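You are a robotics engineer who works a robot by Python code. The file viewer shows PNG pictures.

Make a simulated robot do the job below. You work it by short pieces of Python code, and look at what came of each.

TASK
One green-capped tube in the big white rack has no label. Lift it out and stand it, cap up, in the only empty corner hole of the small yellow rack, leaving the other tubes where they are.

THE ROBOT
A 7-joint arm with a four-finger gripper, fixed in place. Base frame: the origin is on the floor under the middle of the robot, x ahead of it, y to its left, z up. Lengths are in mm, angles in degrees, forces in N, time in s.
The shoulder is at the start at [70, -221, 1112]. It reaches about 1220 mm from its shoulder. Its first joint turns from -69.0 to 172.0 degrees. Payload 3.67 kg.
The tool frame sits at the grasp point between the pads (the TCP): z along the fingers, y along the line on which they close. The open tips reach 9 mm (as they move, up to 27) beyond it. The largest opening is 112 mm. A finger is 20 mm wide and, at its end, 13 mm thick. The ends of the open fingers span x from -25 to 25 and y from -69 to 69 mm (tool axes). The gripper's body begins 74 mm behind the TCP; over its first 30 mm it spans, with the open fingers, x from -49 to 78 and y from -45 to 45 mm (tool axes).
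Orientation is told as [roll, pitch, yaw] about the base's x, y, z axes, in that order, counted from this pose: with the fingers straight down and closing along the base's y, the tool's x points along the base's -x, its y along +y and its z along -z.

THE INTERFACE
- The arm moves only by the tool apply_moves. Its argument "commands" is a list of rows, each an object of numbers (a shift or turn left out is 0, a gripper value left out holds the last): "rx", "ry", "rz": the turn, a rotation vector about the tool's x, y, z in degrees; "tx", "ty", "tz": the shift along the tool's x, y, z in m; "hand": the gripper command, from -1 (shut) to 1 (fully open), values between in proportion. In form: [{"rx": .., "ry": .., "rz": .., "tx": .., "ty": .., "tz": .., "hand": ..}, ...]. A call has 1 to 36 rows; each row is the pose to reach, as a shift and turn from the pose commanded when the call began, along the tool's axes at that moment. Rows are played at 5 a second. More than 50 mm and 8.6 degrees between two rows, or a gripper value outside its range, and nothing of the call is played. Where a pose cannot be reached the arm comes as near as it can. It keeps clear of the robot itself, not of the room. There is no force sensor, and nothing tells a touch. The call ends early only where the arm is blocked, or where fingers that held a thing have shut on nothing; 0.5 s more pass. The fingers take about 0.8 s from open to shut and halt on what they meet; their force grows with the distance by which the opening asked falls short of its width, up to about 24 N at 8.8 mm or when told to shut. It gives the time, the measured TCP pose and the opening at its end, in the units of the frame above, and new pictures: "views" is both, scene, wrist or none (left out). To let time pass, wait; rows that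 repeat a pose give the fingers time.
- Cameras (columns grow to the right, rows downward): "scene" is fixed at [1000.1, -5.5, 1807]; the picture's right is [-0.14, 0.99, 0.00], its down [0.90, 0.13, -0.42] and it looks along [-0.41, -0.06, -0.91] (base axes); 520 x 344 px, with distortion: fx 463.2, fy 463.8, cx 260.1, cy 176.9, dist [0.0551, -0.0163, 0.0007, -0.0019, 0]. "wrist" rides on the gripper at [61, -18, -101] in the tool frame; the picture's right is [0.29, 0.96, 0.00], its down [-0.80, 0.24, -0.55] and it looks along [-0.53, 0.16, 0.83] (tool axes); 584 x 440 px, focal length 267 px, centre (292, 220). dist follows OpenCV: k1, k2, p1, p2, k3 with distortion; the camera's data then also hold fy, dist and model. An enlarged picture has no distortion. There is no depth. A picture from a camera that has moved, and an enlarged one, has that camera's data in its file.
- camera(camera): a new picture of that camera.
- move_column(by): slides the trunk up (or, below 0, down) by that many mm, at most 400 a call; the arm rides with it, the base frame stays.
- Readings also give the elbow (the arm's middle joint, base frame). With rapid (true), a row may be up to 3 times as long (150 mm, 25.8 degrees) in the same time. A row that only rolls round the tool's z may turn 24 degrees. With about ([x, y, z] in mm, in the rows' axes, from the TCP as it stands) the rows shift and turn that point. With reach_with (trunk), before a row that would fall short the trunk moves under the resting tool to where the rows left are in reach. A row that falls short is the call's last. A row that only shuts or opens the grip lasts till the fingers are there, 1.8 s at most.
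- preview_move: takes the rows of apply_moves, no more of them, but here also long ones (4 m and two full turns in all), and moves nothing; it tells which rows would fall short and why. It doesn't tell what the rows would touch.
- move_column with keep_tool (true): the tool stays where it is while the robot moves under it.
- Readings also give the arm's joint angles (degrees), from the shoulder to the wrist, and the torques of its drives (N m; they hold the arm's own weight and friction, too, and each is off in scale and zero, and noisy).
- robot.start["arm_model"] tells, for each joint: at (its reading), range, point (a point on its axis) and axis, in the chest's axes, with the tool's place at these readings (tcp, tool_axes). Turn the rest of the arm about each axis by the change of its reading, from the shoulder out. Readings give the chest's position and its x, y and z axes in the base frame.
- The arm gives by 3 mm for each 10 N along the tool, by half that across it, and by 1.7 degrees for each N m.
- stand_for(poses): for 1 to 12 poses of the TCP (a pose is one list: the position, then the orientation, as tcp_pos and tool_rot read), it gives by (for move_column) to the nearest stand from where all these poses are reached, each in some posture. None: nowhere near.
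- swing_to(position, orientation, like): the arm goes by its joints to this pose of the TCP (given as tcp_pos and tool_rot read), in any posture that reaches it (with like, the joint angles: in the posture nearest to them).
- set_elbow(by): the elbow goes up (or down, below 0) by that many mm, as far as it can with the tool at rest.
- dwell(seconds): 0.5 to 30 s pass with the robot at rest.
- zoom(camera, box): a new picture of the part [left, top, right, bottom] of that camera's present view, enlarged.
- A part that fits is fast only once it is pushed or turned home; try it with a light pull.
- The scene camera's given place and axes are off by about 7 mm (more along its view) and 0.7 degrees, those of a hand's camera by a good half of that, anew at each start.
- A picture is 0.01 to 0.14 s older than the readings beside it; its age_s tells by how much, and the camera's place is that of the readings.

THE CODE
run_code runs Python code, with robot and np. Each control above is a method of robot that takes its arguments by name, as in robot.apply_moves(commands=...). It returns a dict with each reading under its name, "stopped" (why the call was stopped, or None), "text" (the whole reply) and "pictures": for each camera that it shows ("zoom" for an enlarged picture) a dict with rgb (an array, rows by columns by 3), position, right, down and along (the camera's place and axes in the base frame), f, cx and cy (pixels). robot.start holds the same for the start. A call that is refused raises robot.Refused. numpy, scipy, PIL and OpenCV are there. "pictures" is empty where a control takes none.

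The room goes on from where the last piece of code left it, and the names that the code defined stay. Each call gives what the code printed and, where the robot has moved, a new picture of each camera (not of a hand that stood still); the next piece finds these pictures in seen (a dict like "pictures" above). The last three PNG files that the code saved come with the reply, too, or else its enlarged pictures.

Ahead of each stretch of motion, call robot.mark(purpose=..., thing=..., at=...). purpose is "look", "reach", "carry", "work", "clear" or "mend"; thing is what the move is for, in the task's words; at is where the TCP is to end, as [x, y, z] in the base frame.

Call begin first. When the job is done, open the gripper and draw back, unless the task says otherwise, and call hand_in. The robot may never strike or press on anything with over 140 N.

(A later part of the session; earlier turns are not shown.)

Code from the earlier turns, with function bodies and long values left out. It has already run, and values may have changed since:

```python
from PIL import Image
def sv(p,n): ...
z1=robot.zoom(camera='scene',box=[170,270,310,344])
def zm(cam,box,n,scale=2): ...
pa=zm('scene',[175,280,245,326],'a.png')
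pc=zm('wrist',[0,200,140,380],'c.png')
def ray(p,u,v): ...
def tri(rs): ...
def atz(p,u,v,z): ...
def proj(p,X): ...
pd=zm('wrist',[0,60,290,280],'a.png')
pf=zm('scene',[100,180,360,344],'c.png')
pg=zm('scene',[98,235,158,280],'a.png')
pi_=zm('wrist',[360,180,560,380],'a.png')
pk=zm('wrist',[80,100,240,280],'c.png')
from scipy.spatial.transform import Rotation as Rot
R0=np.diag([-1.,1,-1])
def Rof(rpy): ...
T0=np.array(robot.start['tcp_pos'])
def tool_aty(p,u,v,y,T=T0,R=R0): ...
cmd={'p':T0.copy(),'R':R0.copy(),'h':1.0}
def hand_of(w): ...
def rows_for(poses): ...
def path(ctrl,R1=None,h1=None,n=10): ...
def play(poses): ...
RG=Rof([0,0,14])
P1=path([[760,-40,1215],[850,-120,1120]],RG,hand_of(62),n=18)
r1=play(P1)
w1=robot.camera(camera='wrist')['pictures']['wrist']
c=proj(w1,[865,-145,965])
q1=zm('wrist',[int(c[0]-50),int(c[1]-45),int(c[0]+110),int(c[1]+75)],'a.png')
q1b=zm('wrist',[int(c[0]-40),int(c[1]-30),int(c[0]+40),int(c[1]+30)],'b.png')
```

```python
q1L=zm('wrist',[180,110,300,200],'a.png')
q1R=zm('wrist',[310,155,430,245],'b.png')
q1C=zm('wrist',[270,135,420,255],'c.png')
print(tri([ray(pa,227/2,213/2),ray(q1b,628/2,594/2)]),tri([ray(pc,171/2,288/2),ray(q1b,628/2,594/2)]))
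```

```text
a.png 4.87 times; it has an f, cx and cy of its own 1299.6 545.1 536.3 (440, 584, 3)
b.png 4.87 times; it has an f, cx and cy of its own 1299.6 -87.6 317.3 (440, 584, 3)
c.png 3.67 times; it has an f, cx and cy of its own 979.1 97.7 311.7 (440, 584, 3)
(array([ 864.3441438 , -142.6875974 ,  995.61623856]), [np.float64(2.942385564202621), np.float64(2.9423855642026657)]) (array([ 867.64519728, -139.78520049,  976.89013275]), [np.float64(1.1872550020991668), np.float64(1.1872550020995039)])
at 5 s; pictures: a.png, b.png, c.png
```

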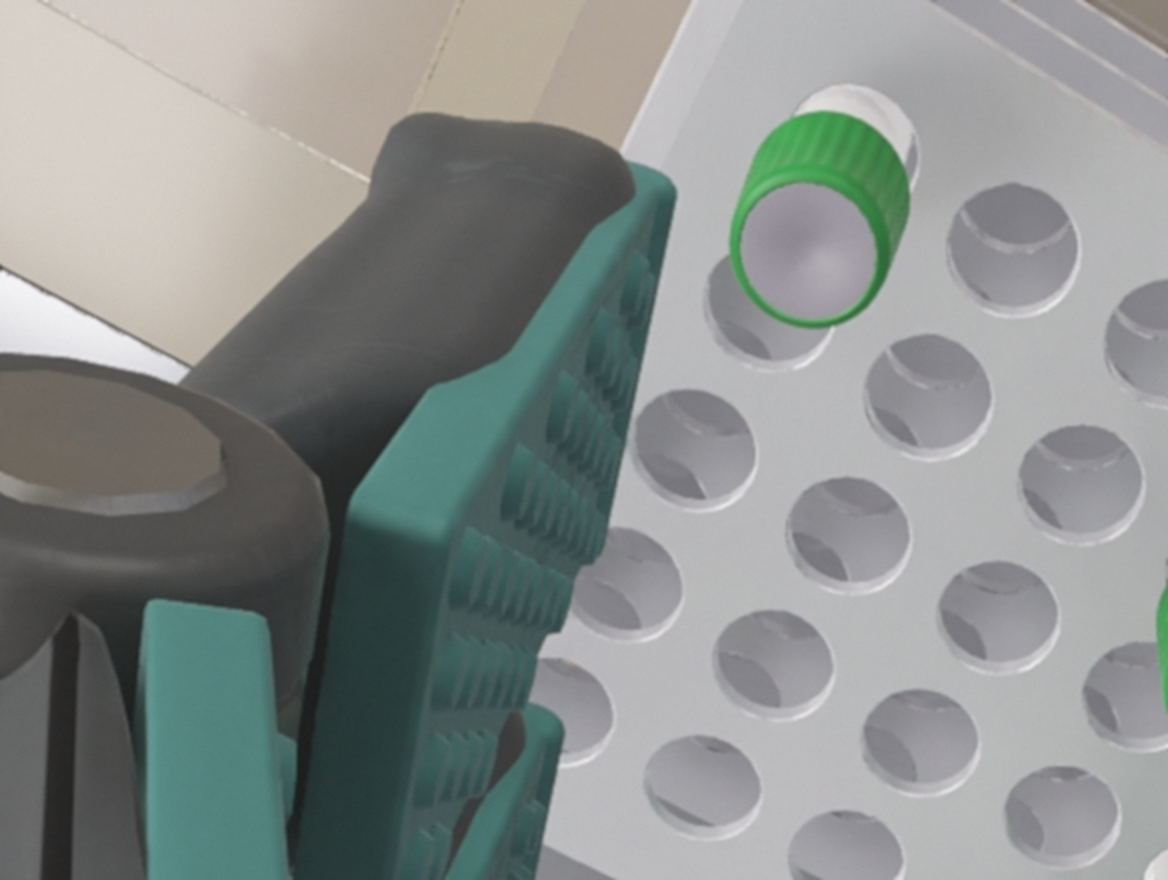

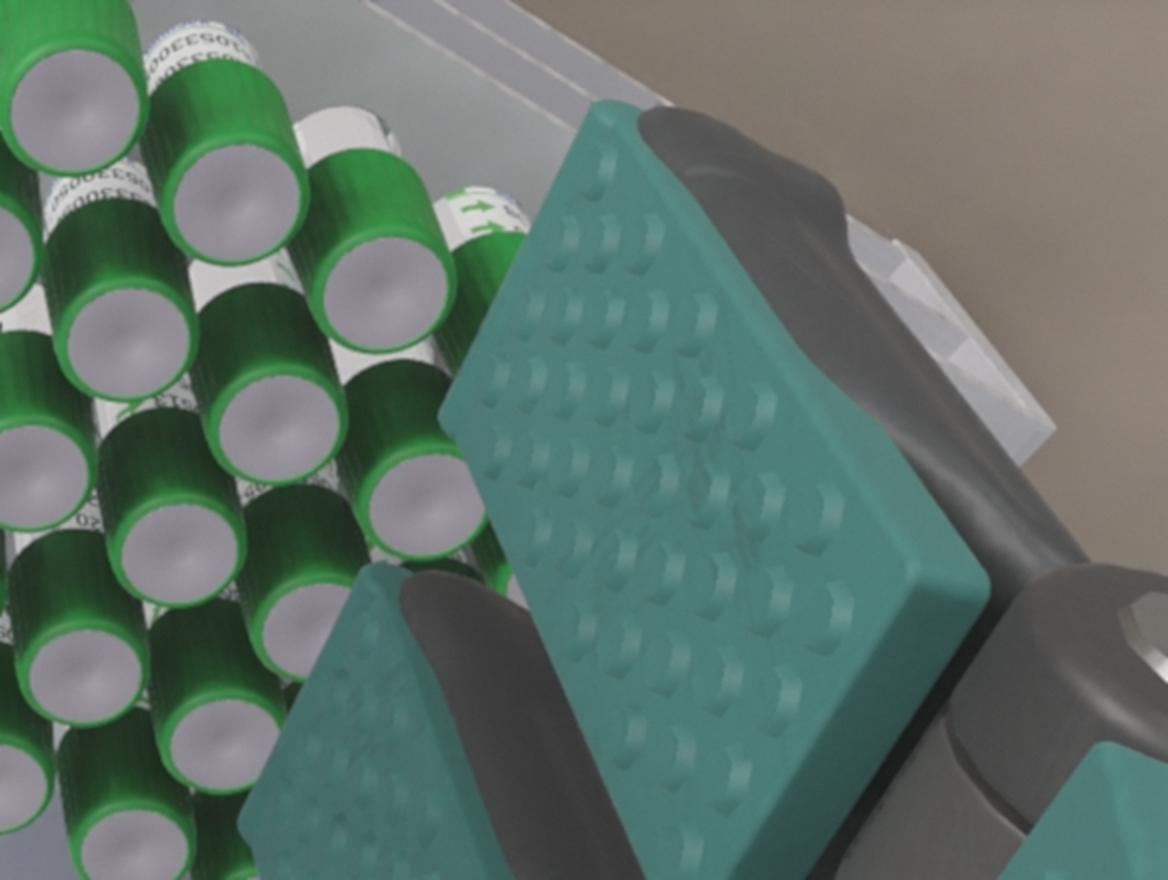

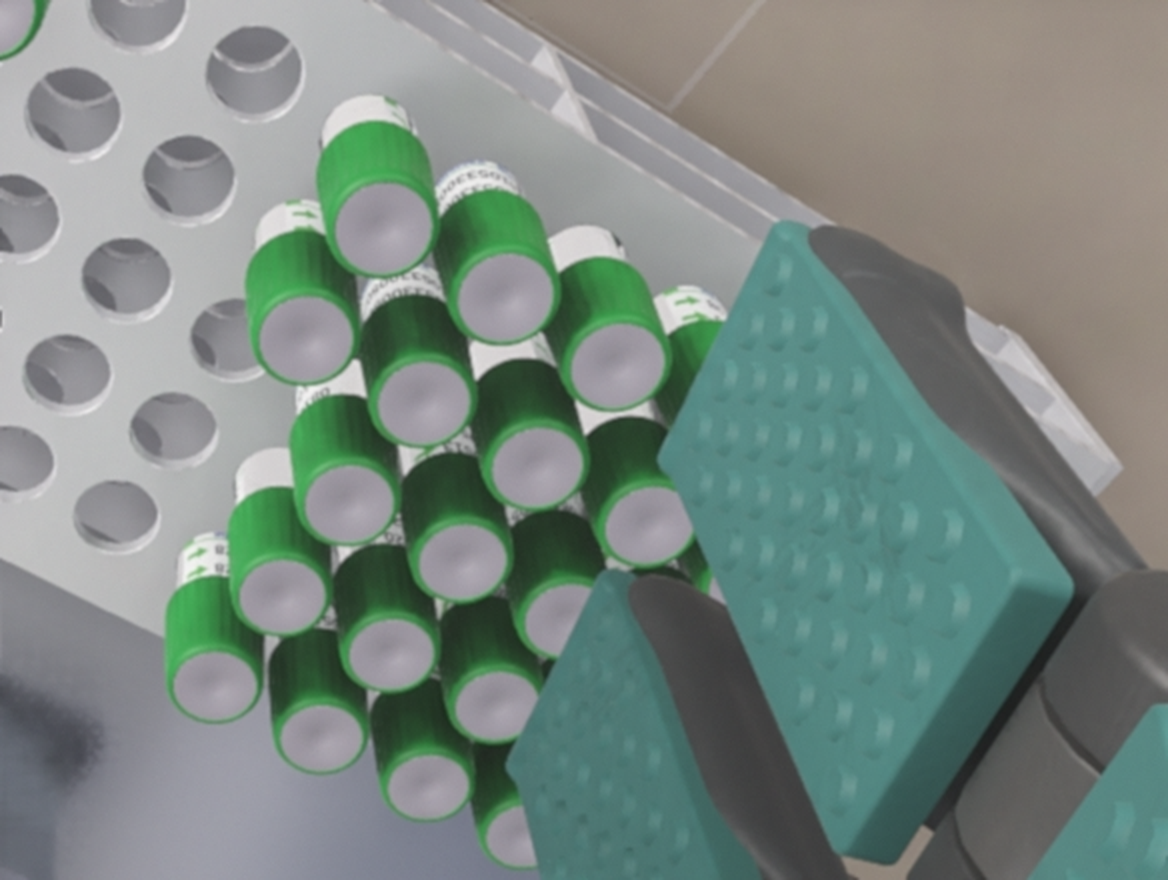

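```python
from scipy.optimize import least_squares
def camR(p):
    M=np.array([p['right'],p['down'],p['along']]).T;U,S,V=np.linalg.svd(M);return U@V
w0=robot.start['pictures']['wrist']
Rc_nom=R0.T@camR(w0)
print(Rof(r1['tool_rot']).T@(w1['position']-np.array(r1['tcp_pos'])),Rot.from_matrix(Rc_nom.T@Rof(r1['tool_rot']).T@camR(w1)).as_rotvec(degrees=True))
tc_nom=np.array([61.1,-18.4,-100.7])
views={'w0':(w0,T0),'w1':(w1,np.array(r1['tcp_pos']))}
def nrm(p,u,v,s=2): return np.array([((u+.5)/s-p['cx'])/p['f'],((v+.5)/s-p['cy'])/p['f']])
obs=[];pobs=[]
def add(view,p,d,s=2,sig=1.5):
    for k,uv in d.items(): obs.append((view,k,nrm(p,*uv,s),max(sig/s/p['f'],2e-4)))
def addpad(wk,p,d,s=2,sig=5):
    for k,uv in d.items(): pobs.append((wk,k,nrm(p,*uv,s),0.003))
add('s',pa,{'h01':(432,285),'h02':(588,306),'h11':(404,441),'h12':(562,462),'h20':(217,576),'h21':(376,598),'h22':(535,621),'cap':(227,213),'c03':(718,268),'c13':(690,432),'c04':(882,289),'c14':(855,453),'rc':(141,111)})
add('s',z1['pictures']['zoom'],{'h31':(105,263),'h32':(145,268),'h33':(185,274),'h41':(97,304)},1,1)
add('s',pf,{'ic':(970,194),'scr':(148,684)})
add('w0',pd,{'ic':(845,487)},sig=3);add('w0',pc,{'cap':(171,288),'rc':(187,181),'scr':(142,259)},sig=2)
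add('w1',q1,{'h01':(542,406),'h02':(658,477),'h11':(478,517),'h12':(592,582),'h20':(303,556),'h21':(418,620),'h22':(531,682),'h31':(362,717),'h32':(471,775),'h41':(308,809),'h33':(578,832),'c03':(785,630),'c13':(709,739),'c04':(907,699),'c14':(825,802)})
add('w1',q1b,{'cap':(628,594),'rc':(540,52)},sig=3);add('w1',w1,{'ic':(567,83)},1,1.5)
addpad(112.1,pi_,{(1,0):(482,55),(1,1):(386,198),(1,2):(342,264),(1,3):(265,378)})
addpad(112.1,pk,{(-1,0):(700,100),(-1,1):(687,318),(-1,2):(678,412),(-1,3):(668,580)})
addpad(62.1,q1R,{(1,0):(597,98),(1,1):(438,418),(1,2):(367,564),(1,3):(237,825)})
addpad(62.1,q1L,{(-1,0):(677,183),(-1,1):(602,555),(-1,2):(564,720)})
def solve(verbose=True):
    global Rc,tc,PT,VP,Rs,ts
    names=sorted({o[1] for o in obs});vk=list(views);wks=sorted({o[0] for o in pobs})
    def cams(x):
        Rc=Rot.from_rotvec(x[0:3],degrees=True).as_matrix()@Rc_nom;tc=tc_nom+x[3:6]
        C={'s':(Rot.from_rotvec(x[6:9],degrees=True).as_matrix()@camR(pa),pa['position']+x[9:12])};VP={}
        for i,k in enumerate(vk):
            p,T=views[k];R=camR(p)@Rc_nom.T;T=0.5*(T+p['position']-R@tc_nom)
            d=x[12+6*i:18+6*i];R=Rot.from_rotvec(d[:3],degrees=True).as_matrix()@R;T=T+d[3:]
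            C[k]=(R@Rc,T+R@tc);VP[k]=(R,T)
        return Rc,tc,C,VP
    n0=12+6*len(vk);n1=n0+4+len(wks)
    x0=np.zeros(n1+3*len(names));_,_,C,_=cams(x0)
    for j,nm in enumerate(names):
        rs=[(C[o[0]][1],C[o[0]][0]@np.r_[o[2],1]/np.linalg.norm(np.r_[o[2],1])) for o in obs if o[1]==nm]
        x0[n1+3*j:n1+3*j+3]=tri(rs)[0]
    x0[n0+4:n1]=20
    def res(x):
        Rc,tc,C,VP=cams(x);r=[]
        for v,k,m,s in obs:
            j=names.index(k);q=C[v][0].T@(x[n1+3*j:n1+3*j+3]-C[v][1]);r+=list((q[:2]/q[2]-m)/s)
        for wk,(sd,i),m,s in pobs:
            xs=[25-x[n0],5+x[n0+1],-5-x[n0+1],-25+x[n0]]
            q=Rc.T@(np.array([xs[i],sd*(wk/2+x[n0+2]),x[n0+4+wks.index(wk)]])-tc);r+=list((q[:2]/q[2]-m)/s)
        r+=list(x[0:3]/0.35)+list(x[3:6]/3)+list(x[6:9]/0.6)+list(x[9:12]/7)
        for i in range(len(vk)): r+=list(x[12+6*i:15+6*i]/0.05)+list(x[15+6*i:18+6*i]/0.4)
        r+=[(x[n0]-.3)/0.6,(x[n0+1]-.3)/0.6,x[n0+2]/0.7,x[n0+3],(x[n0+4+wks.index(112.1)]-9)/0.6]
        return np.array(r)
    S=least_squares(res,x0);x=S.x;Rc,tc,C,VP=cams(x);Rs,ts=C['s']
    cov=np.linalg.pinv(S.jac.T@S.jac);sd=np.sqrt(np.diag(cov))
    PT={nm:x[n1+3*j:n1+3*j+3] for j,nm in enumerate(names)}
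    if verbose:
        np.set_printoptions(suppress=True,precision=2,linewidth=150)
        print('cost',S.cost,len(S.fun)-len(x));print('wrist',x[:6],sd[:6]);print('scene',x[6:12]);print('views',x[12:n0].reshape(-1,6));print('pad',wks,x[n0:n1])
        for j,nm in enumerate(names): print(nm,PT[nm],sd[n1+3*j:n1+3*j+3])
        for i,o in enumerate(obs+pobs):
            if np.abs(S.fun[2*i:2*i+2]).max()>2: print('big',o[:2],S.fun[2*i:2*i+2])
solve()
```

```text
[ 59.06988376 -18.49163857 -98.83242451] [ 0.16861987  0.13190169 -0.05312169]
cost 6.952144163710121 54
wrist [ 0.07 -0.25 -0.04  2.02 -3.53 -1.92] [0.18 0.2  0.09 0.6  0.48 1.  ]
scene [ 0.17  0.   -0.19  2.75 -0.1  -9.75]
views [[ 0.   -0.    0.01  0.01  0.05  0.02]
 [-0.   -0.   -0.   -0.02 -0.05  0.01]]
pad [62.1, 112.1] [ 0.22  0.02  0.07  0.   24.41  9.01]
c03 [865.95 -85.5  982.65] [0.78 0.91 2.02]
c04 [865.71 -66.26 982.74] [0.78 0.99 1.96]
c13 [884.46 -85.53 981.99] [0.82 0.93 2.04]
c14 [884.24 -66.5  981.79] [0.82 1.01 1.99]
cap [ 867.29 -143.21  981.62] [0.8  0.73 2.24]
h01 [ 866.59 -122.75  947.12] [0.81 0.85 2.43]
h02 [ 866.6  -103.61  947.79] [0.81 0.91 2.34]
h11 [ 885.1  -122.69  947.12] [0.85 0.86 2.42]
h12 [ 884.98 -103.55  947.31] [0.84 0.92 2.35]
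h20 [ 903.43 -141.79  946.89] [0.92 0.83 2.5 ]
h21 [ 903.4  -122.66  947.11] [0.9  0.88 2.43]
h22 [ 903.4  -103.43  947.25] [0.89 0.94 2.37]
h31 [ 922.11 -122.58  946.28] [1.02 0.91 2.54]
h32 [ 921.87 -103.53  946.92] [1.   0.97 2.48]
h33 [921.86 -84.19 947.17] [0.99 1.05 2.42]
h41 [ 940.56 -122.72  946.47] [1.1  0.92 2.54]
ic [672.02 122.38 895.64] [1.48 1.61 1.93]
rc [ 850.37 -162.34  944.  ] [0.8  0.78 2.59]
scr [ 958.3  -234.87  895.83] [1.41 1.26 3.44]
at 5 s; pictures: none, as the robot has not moved
```

```python
rr=robot.camera(camera='wrist');print(rr['text'],list(rr.keys()))
for p in (w0,w1,q1,q1b,q1L,rr['pictures']['wrist'],seen['wrist']):
    R=camR(p)@Rc_nom.T
    print(p['position'],p['position']-R@np.array([61,-18,-101]),Rot.from_matrix(R@R0.T).as_euler('xyz',degrees=True))
am=robot.start['arm_model']
def fk(r):
    q=np.array(r['joint angles'] if 'joint angles' in r else r['joint_angles'])
    R=np.eye(3);t=np.zeros(3)
    for a,p,q0,qq in zip(am['axis'],am['point'],am['at'],q):
        Ri=Rot.from_rotvec(np.array(a)/np.linalg.norm(a)*(qq-q0),degrees=True).as_matrix();ti=np.array(p)-Ri@np.array(p)
        t=R@ti+t;R=R@Ri
    return R@np.array(am['tcp'])+t
print(list(r1.keys()));print(fk(r1))
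```

```text
taken ['stopped', 'text', 'taken', 'pictures']
[ 427.9  204.4 1333.2] [ 488.9  222.4 1232.2] [0. 0. 0.]
[ 796.1 -152.9 1218.8] [ 850.5  -120.42 1117.64] [ 0.13  0.18 14.12]
[ 796.1 -152.9 1218.8] [ 850.5  -120.42 1117.64] [ 0.13  0.18 14.12]
[ 796.1 -152.9 1218.8] [ 850.5  -120.42 1117.64] [ 0.13  0.18 14.12]
[ 796.1 -152.9 1218.8] [ 850.5  -120.42 1117.64] [ 0.13  0.18 14.12]
[ 796.1 -152.9 1218.8] [ 850.5  -120.42 1117.64] [ 0.13  0.18 14.12]
[ 796.1 -152.9 1218.8] [ 850.5  -120.42 1117.64] [ 0.13  0.18 14.12]
['stopped', 'text', 'time', 'tcp_pos', 'tool_rot', 'width', 'joint angles', 'joint torques', 'elbow', "joints allow a turn about the tool's z of", 'trunk travel left (down, up)', 'chest position', 'chest axes', 'pictures']
[ 849.43 -119.92    7.47]
at 5 s; pictures: none, as the robot has not moved
```

```python
XG=15.5
g=PT['cap']-RG@np.array([XG,0,0])
r2=play(path([[g[0],g[1],1065],[g[0],g[1],1024]],RG,hand_of(36),n=7))
w2=robot.camera(camera='wrist')['pictures']['wrist']
q2=zm('wrist',[225,95,385,215],'a.png')
q2b=zm('wrist',[220,150,380,270],'b.png')
print(fk(r2)+r2['chest position'],w2['position']-camR(w2)@Rc_nom.T@tc_nom)
```

```text
time: 6.6
tcp_pos: [883.5, -138.0, 1025.2]
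tool_rot: [0.2, 0.1, 14.0]
width: 37.6
joint angles: [113.1, 28.4, 66.6, 76.8, 112.7, 83.8, -151.1]
joint torques: [55.41, -2.34, 19.45, -4.6, 0.15, 0.07, 0.31]
elbow: [509.3, -437.1, 1283.6]
joints allow a turn about the tool's z of: [350.0, -20.0]
trunk travel left (down, up): [-560.0, 280.0]
chest position: [-0.1, -1.4, 1113.2]
chest axes: [[1.0, 0.0, -0.0003], [0.0, 1.0, 0.0004], [0.0003, -0.0004, 1.0]] None
cmd [ 882.33 -139.46 1024.  ]
a.png 3.65 times; it has an f, cx and cy of its own 974.7 244.6 457.2 (440, 584, 3)
b.png 3.65 times; it has an f, cx and cy of its own 974.7 262.8 256.5 (440, 584, 3)
[ 883.28 -138.8  1025.38] [ 885.25 -138.65 1024.12]
at 7 s; pictures: scene, wrist, a.png, b.png
```

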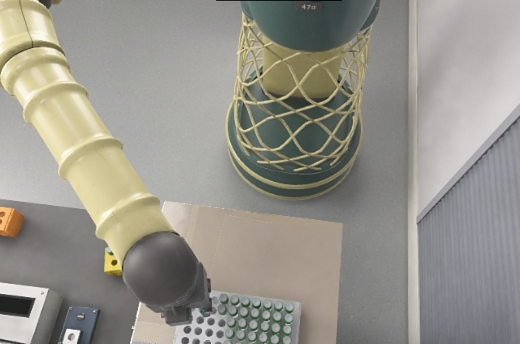

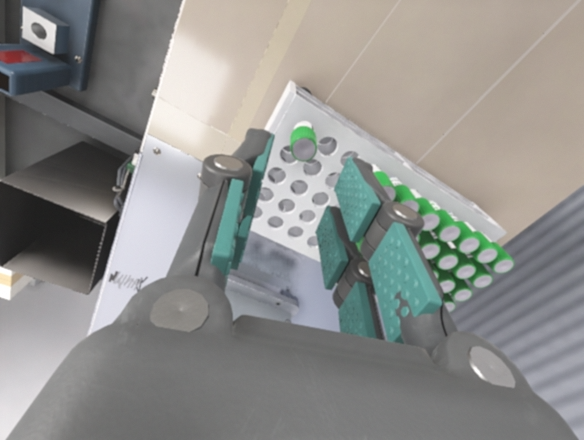

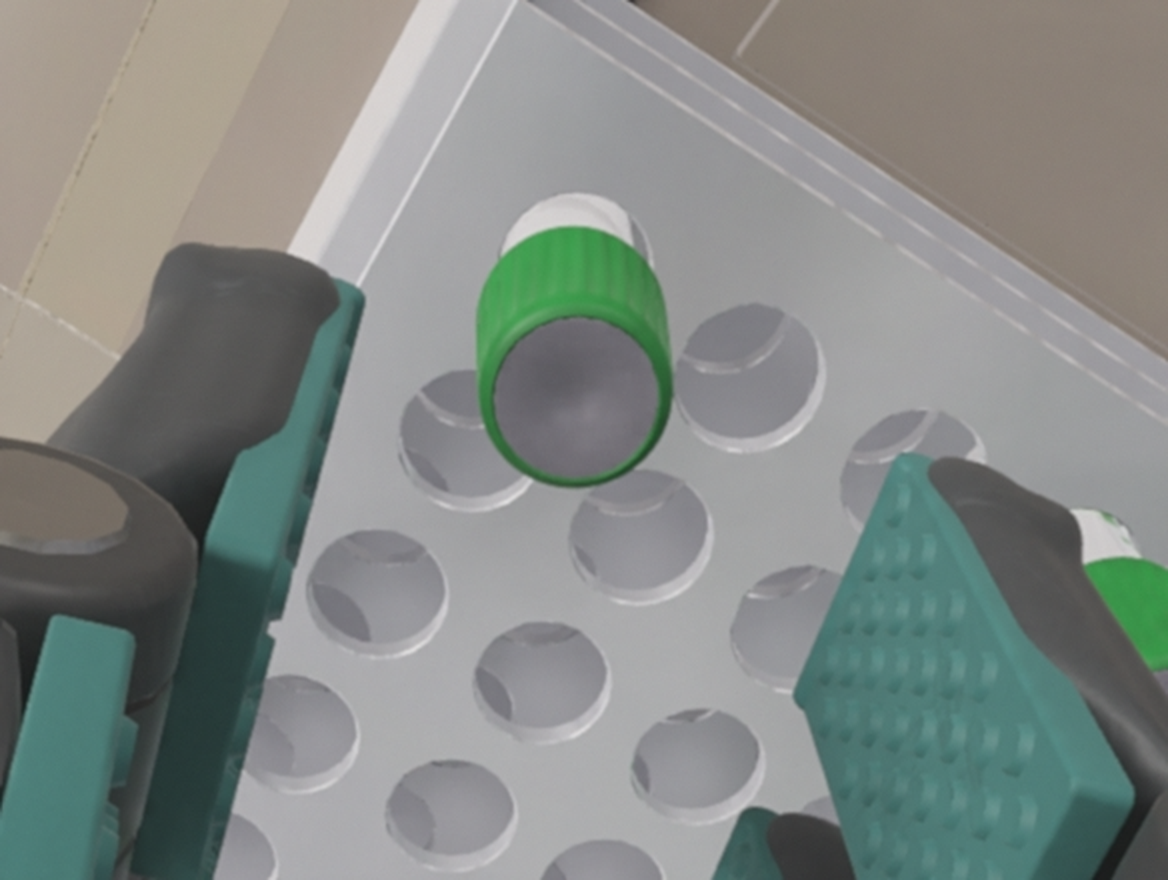

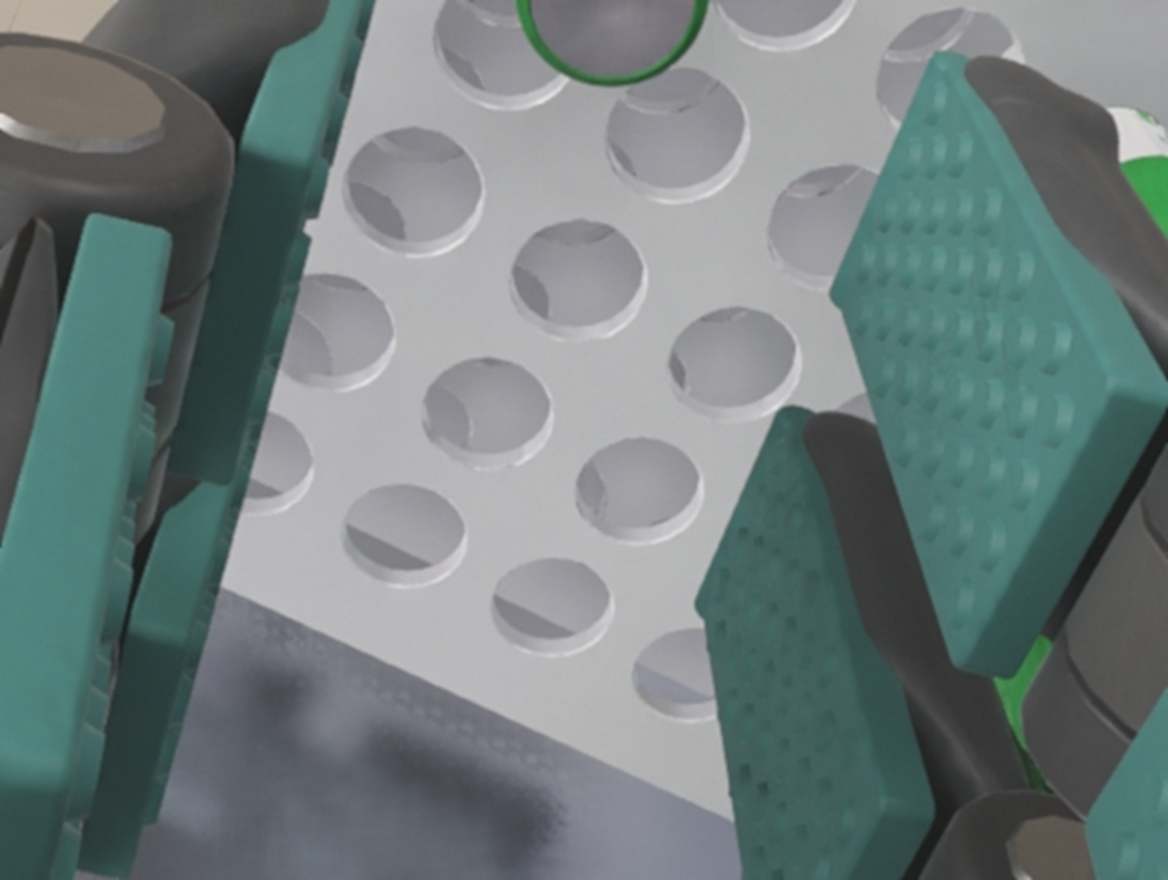

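```python
def fkR(r):
    q=np.array(r['joint angles']);R=np.eye(3)
    for a,q0,qq in zip(am['axis'],am['at'],q): R=R@Rot.from_rotvec(np.array(a)/np.linalg.norm(a)*(qq-q0),degrees=True).as_matrix()
    return R@R0
def bestpose(r,w):
    Rw=camR(w)@Rc_nom.T
    R=Rot.from_matrix([Rw,Rof(r['tool_rot']),fkR(r),fkR(r)]).mean().as_matrix()
    Tf=np.array(r['chest axes']).T@fk(r)+r['chest position']
    T=(np.array(r['tcp_pos'])+2*Tf+w['position']-R@np.array([61,-18,-101]))/4
    return R,T
def mkview(r,w):
    R,T=bestpose(r,w);M=R@Rc_nom
    return ({'right':M[:,0],'down':M[:,1],'along':M[:,2],'position':T+R@tc_nom},T)
views={'w0':mkview(robot.start,w0),'w1':mkview(r1,w1),'w2':mkview(r2,w2)}
add('w2',q2,{'cap':(577,398),'h01':(750,378),'h11':(641,537),'h20':(378,594),'h21':(542,682),'h22':(698,766),'h31':(451,815)})
add('w2',q2b,{'h32':(639,491),'h41':(405,535)})
add('w2',w2,{'scr':(157,151)},1,1)
addpad(37,q2,{(1,0):(900,451),(1,1):(792,696),(-1,0):(366,291)})
addpad(37,q2b,{(1,2):(782,405),(1,3):(695,606)})
solve()
R,T=VP['w2'];print(T,R.T@(PT['cap']-T))
def cproj(p,Xt,s=2):
    q=(np.atleast_2d(Xt)-tc)@Rc
    return np.c_[(p['cx']+p['f']*q[:,0]/q[:,2])*s-.5,(p['cy']+p['f']*q[:,1]/q[:,2])*s-.5]
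import cv2
def circ(c,r,ax=(0,0,1)):
    ax=np.array(ax,float);ax/=np.linalg.norm(ax);a=np.cross(ax,[0,1,0]);a/=np.linalg.norm(a);b=np.cross(ax,a)
    t=np.linspace(0,2*np.pi,90);return np.array(c)+r*(np.outer(np.cos(t),a)+np.outer(np.sin(t),b))
def overlay(p,curves,n):
    im=np.array(Image.fromarray(p['rgb']).resize((p['rgb'].shape[1]*2,p['rgb'].shape[0]*2),Image.LANCZOS))
    for c in curves: cv2.polylines(im,[np.round(cproj(p,c)*16).astype(np.int32)],False,(255,0,0),1,cv2.LINE_AA,4)
    Image.fromarray(im).save(n)
ct=R.T@(PT['cap']-T);h00=R.T@(PT['h01']+PT['h20']-PT['h21']-T);print(h00)
ax=(h00-ct)/np.linalg.norm(h00-ct)
overlay(q2,[circ(ct,6.5),circ(ct+ax*1.5,7.7),circ(ct+ax*19,8),circ(h00,7.1),circ(R.T@(PT['h01']-T),7.1)],'a.png')
```

```text
cost 9.426445382309314 83
wrist [ 0.17 -0.32  0.01  2.54 -3.36 -2.49] [0.15 0.15 0.08 0.47 0.37 0.87]
scene [ 0.05 -0.18 -0.33 -0.03 -0.23 -9.32]
views [[-0.   -0.    0.01  0.02  0.04  0.03]
 [-0.01 -0.01 -0.01  0.06 -0.1   0.12]
 [ 0.01  0.01  0.   -0.09  0.06 -0.13]]
pad [37, 62.1, 112.1] [ 0.06  0.04  0.36  0.   26.64 24.61  9.03]
c03 [865.78 -86.89 984.67] [0.6  0.67 1.48]
c04 [865.59 -67.7  984.67] [0.6  0.74 1.45]
c13 [884.25 -86.96 984.08] [0.64 0.68 1.48]
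c14 [884.07 -67.98 983.79] [0.64 0.75 1.46]
cap [ 866.95 -144.38  984.05] [0.59 0.49 1.57]
h01 [ 866.46 -124.1   949.51] [0.59 0.6  1.67]
h02 [ 866.52 -105.02  950.05] [0.6  0.65 1.65]
h11 [ 884.91 -124.11  949.4 ] [0.63 0.6  1.65]
h12 [ 884.84 -105.    949.63] [0.64 0.66 1.65]
h20 [ 903.2  -143.22  949.51] [0.7  0.55 1.7 ]
h21 [ 903.19 -124.13  949.52] [0.69 0.61 1.64]
h22 [ 903.22 -104.94  949.5 ] [0.68 0.67 1.58]
h31 [ 921.86 -124.06  948.98] [0.81 0.63 1.72]
h32 [ 921.62 -105.04  949.53] [0.78 0.7  1.65]
h33 [921.67 -85.76 949.52] [0.8  0.77 1.75]
h41 [ 940.15 -124.13  949.14] [0.87 0.63 1.69]
ic [672.82 120.97 896.06] [1.17 1.38 1.83]
rc [ 850.23 -163.54  946.54] [0.59 0.53 1.79]
scr [ 957.89 -236.18  898.71] [1.13 0.88 2.43]
[ 883.77 -138.58 1024.69] [17.59 -1.66 40.7 ]
[17.64 -0.47 75.25]
at 7 s; pictures: a.png
```

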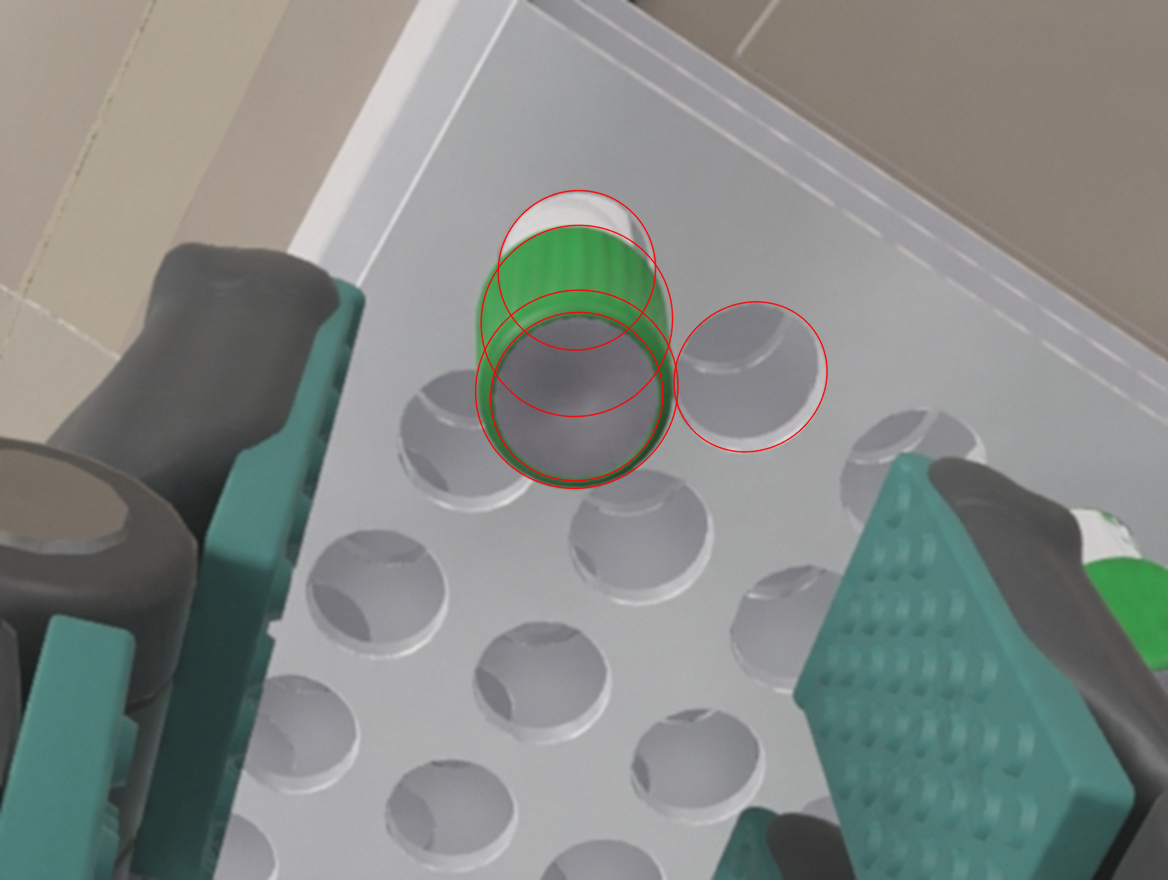

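```python
d=R@np.array([2.1,-0.7,32.7]);tgt=cmd['p']+d
robot.mark(purpose='reach',thing='unlabelled green-capped tube',at=[float(v) for v in tgt.round(1)])
r3=play(path([tgt+[0,0,20],tgt],RG,hand_of(28),n=5))
w3=robot.camera(camera='wrist')['pictures']['wrist']
q3=zm('wrist',[225,105,385,225],'b.png')
R3,T3=bestpose(r3,w3);ct=R3.T@(PT['cap']-T3);h00=R3.T@(PT['h01']+PT['h20']-PT['h21']-T3);print(T3,ct,h00)
overlay(q3,[circ(ct,6.3),circ(ct+ax*19,8),circ(h00,7.),circ(R3.T@(PT['h01']-T3),7.)],'a.png')
```

```text
time: 8.0
tcp_pos: [880.1, -140.2, 991.2]
tool_rot: [0.4, 0.2, 14.2]
width: 27.7
joint angles: [111.5, 29.1, 65.9, 78.3, 111.5, 81.5, -150.4]
joint torques: [53.5, -4.36, 19.58, -5.78, 0.11, -0.12, 0.25]
elbow: [511.9, -445.7, 1270.5]
joints allow a turn about the tool's z of: [350.0, -20.0]
trunk travel left (down, up): [-560.0, 280.0]
chest position: [-0.2, -1.3, 1113.2]
chest axes: [[1.0, 0.0, -0.0003], [0.0, 1.0, 0.0003], [0.0003, -0.0003, 1.0]] None
cmd [ 880.33 -140.6   991.31]
b.png 3.65 times; it has an f, cx and cy of its own 974.7 244.6 420.8 (440, 584, 3)
[ 880.81 -140.72  991.5 ] [14.32 -0.22  7.49] [14.39  0.88 42.04]
at 8 s; pictures: scene, wrist, b.png, a.png
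```

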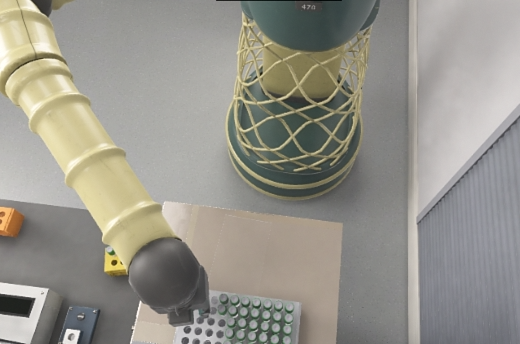

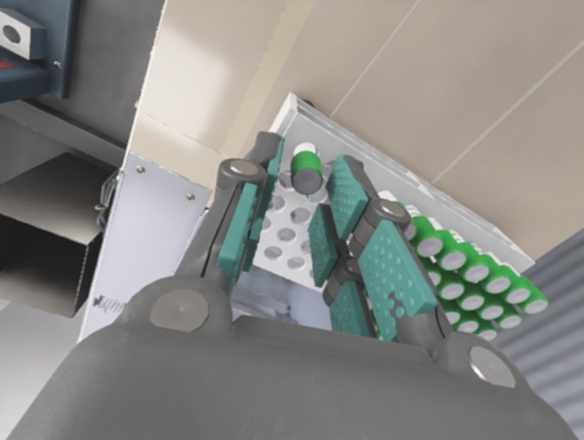

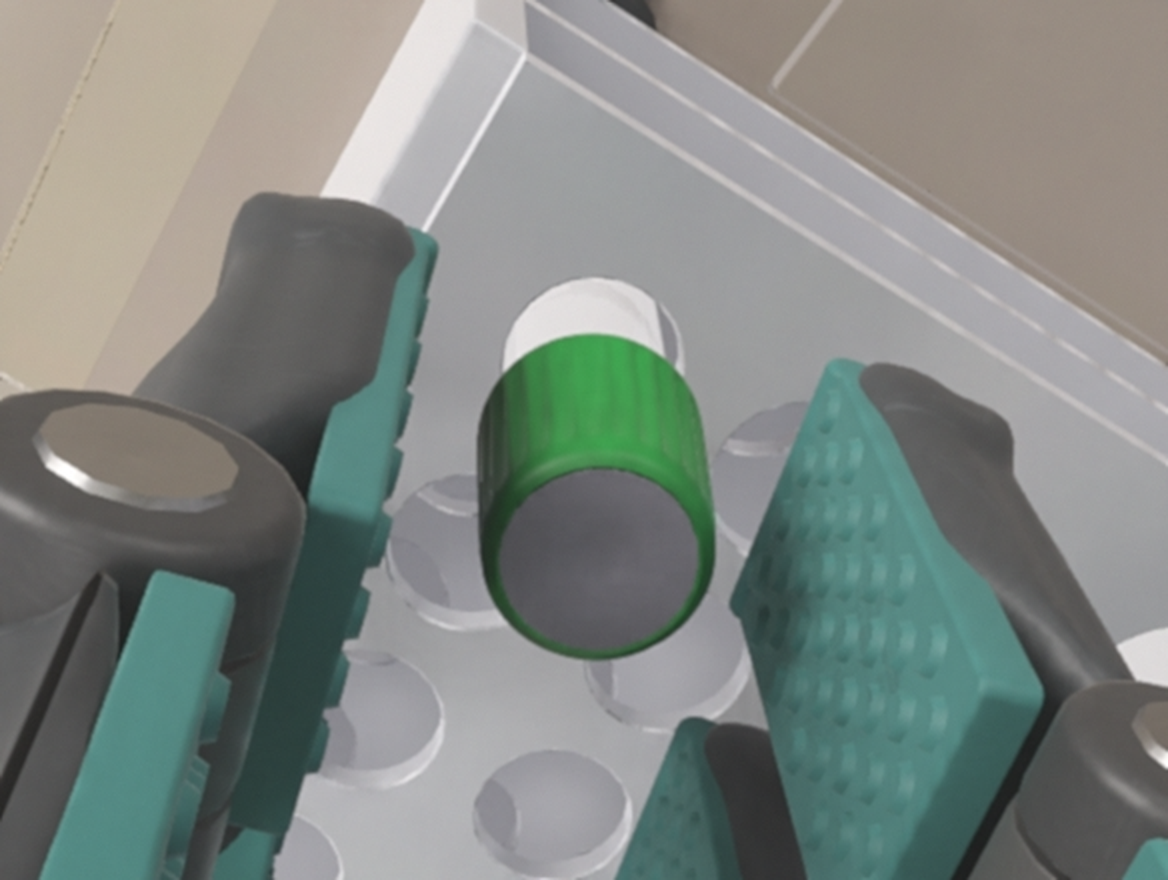

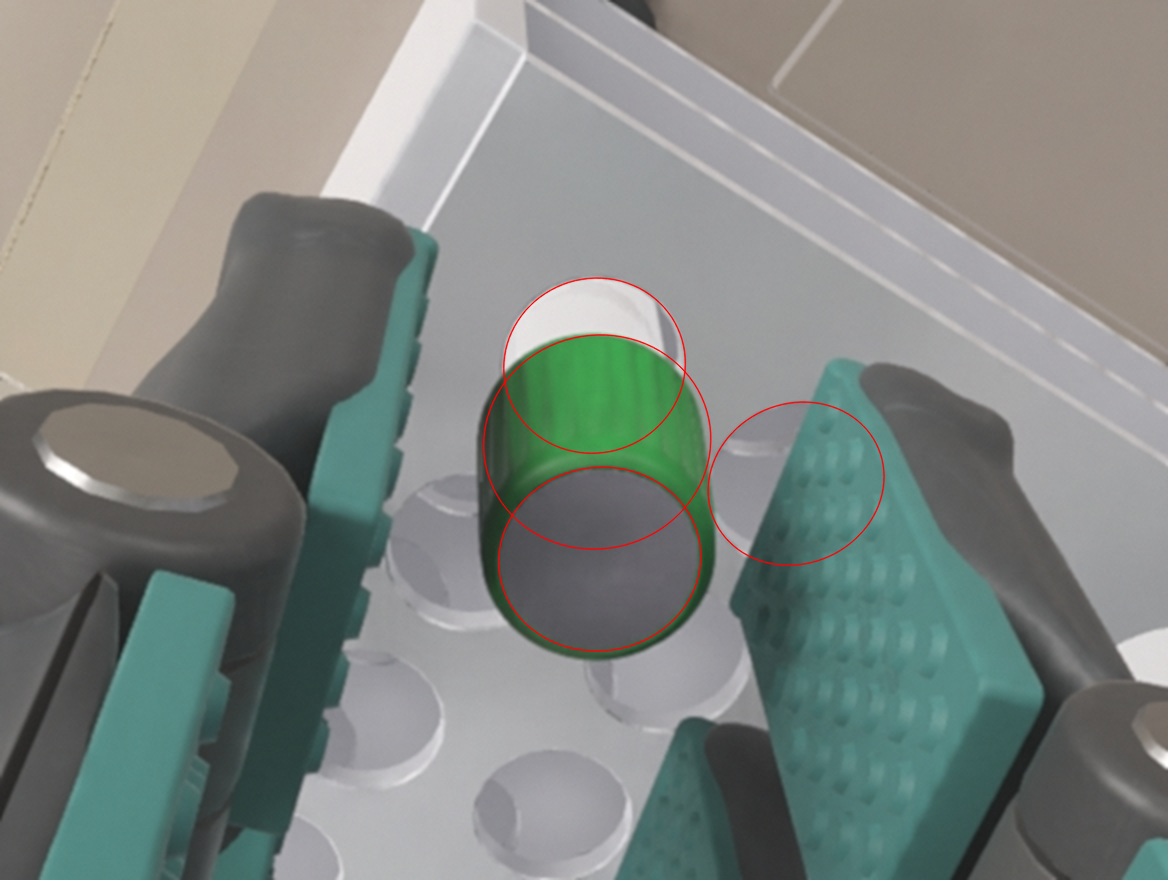

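```python
r4=play([(cmd['p'].copy(),RG,hand_of(8))])
w4=robot.camera(camera='wrist')['pictures']['wrist']
q4=zm('wrist',[225,105,385,225],'b.png')
overlay(q4,[circ(ct,6.3),circ(ct+ax*19,8),circ(h00,7.),circ(R3.T@(PT['h01']-T3),7.)],'a.png')
```

```text
time: 8.5
tcp_pos: [880.3, -140.6, 990.9]
tool_rot: [0.4, 0.2, 14.2]
width: 15.7
joint angles: [111.5, 29.1, 65.9, 78.3, 111.5, 81.5, -150.5]
joint torques: [52.98, -3.66, 19.62, -5.45, 0.16, -0.11, 0.21]
elbow: [511.9, -445.7, 1270.5]
joints allow a turn about the tool's z of: [350.0, -20.0]
trunk travel left (down, up): [-560.0, 280.0]
chest position: [-0.3, -1.4, 1113.2]
chest axes: [[1.0, 0.0, -0.0002], [0.0, 1.0, 0.0004], [0.0002, -0.0004, 1.0]] None
cmd [ 880.33 -140.6   991.31]
b.png 3.65 times; it has an f, cx and cy of its own 974.7 244.6 420.8 (440, 584, 3)
at 9 s; pictures: scene, wrist, b.png, a.png
```

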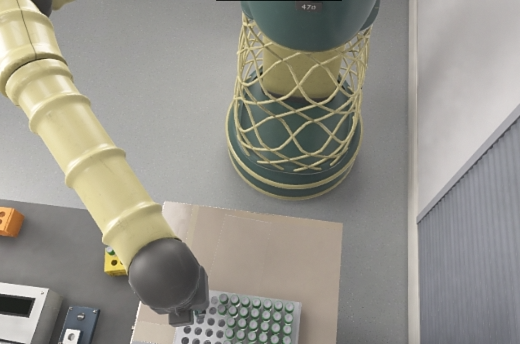

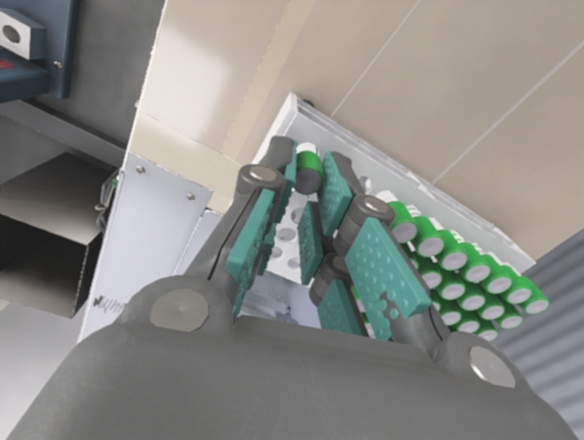

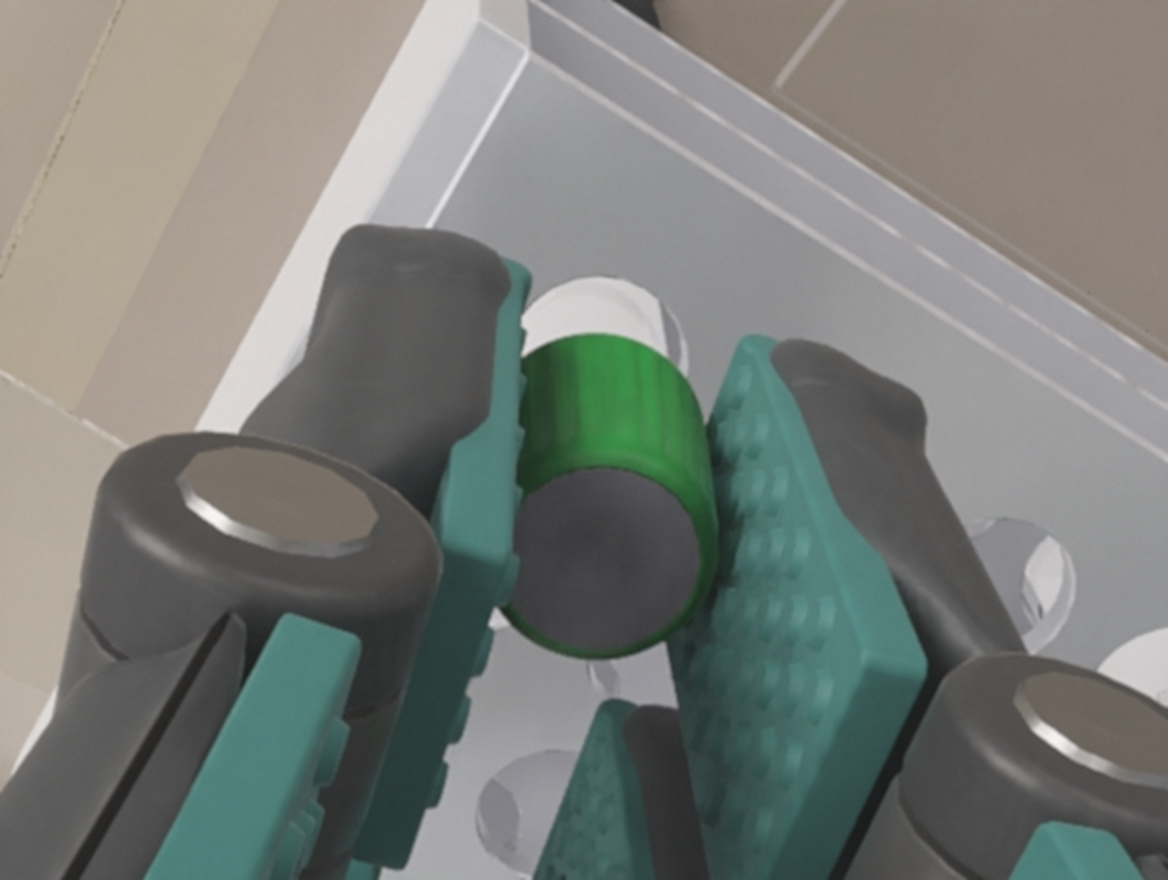

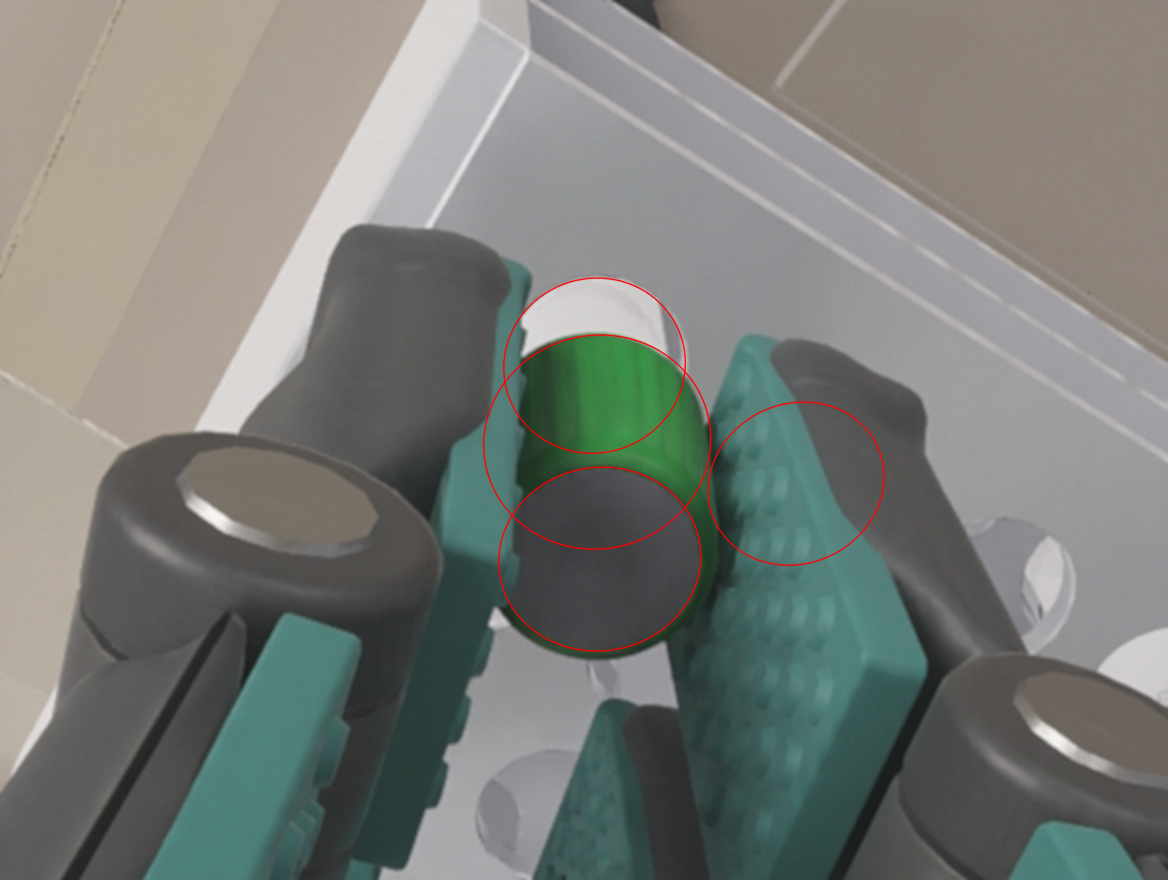

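```python
robot.mark(purpose='carry',thing='unlabelled green-capped tube',at=[803,-353,838])
r5=play(path([cmd['p']+[0,0,72]],n=7))
w5=robot.camera(camera='wrist')['pictures']['wrist']
q5=zm('wrist',[245,100,365,200],'a.png')
s5=zm('scene',[140,270,250,344],'b.png')
```

```text
time: 10.1
tcp_pos: [880.6, -140.3, 1061.8]
tool_rot: [0.4, 0.1, 14.2]
width: 7.0
joint angles: [115.0, 28.6, 67.7, 76.1, 113.8, 86.3, -151.6]
joint torques: [52.07, -3.0, 19.02, -5.75, 0.27, 0.03, 0.12]
elbow: [502.9, -439.8, 1299.3]
joints allow a turn about the tool's z of: [350.0, -20.0]
trunk travel left (down, up): [-561.0, 279.0]
chest position: [-0.3, -1.4, 1113.1]
chest axes: [[1.0, 0.0, -0.0001], [0.0, 1.0, 0.0003], [0.0001, -0.0003, 1.0]]
stopped in row 7: the held thing left the tool; the commanded pose is now the measured one stopped in row 7: the held thing left the tool; the commanded pose is now the measured one
cmd [ 880.33 -140.6  1063.31]
a.png 4.40 times; it has an f, cx and cy of its own 1175.0 234.8 528.0 (440, 584, 3)
b.png 4.73 times; it has an f, cx and cy of its own 2190.7 565.1 -436.6 (347, 520, 3)
at 10 s; pictures: scene, wrist, a.png, b.png
```

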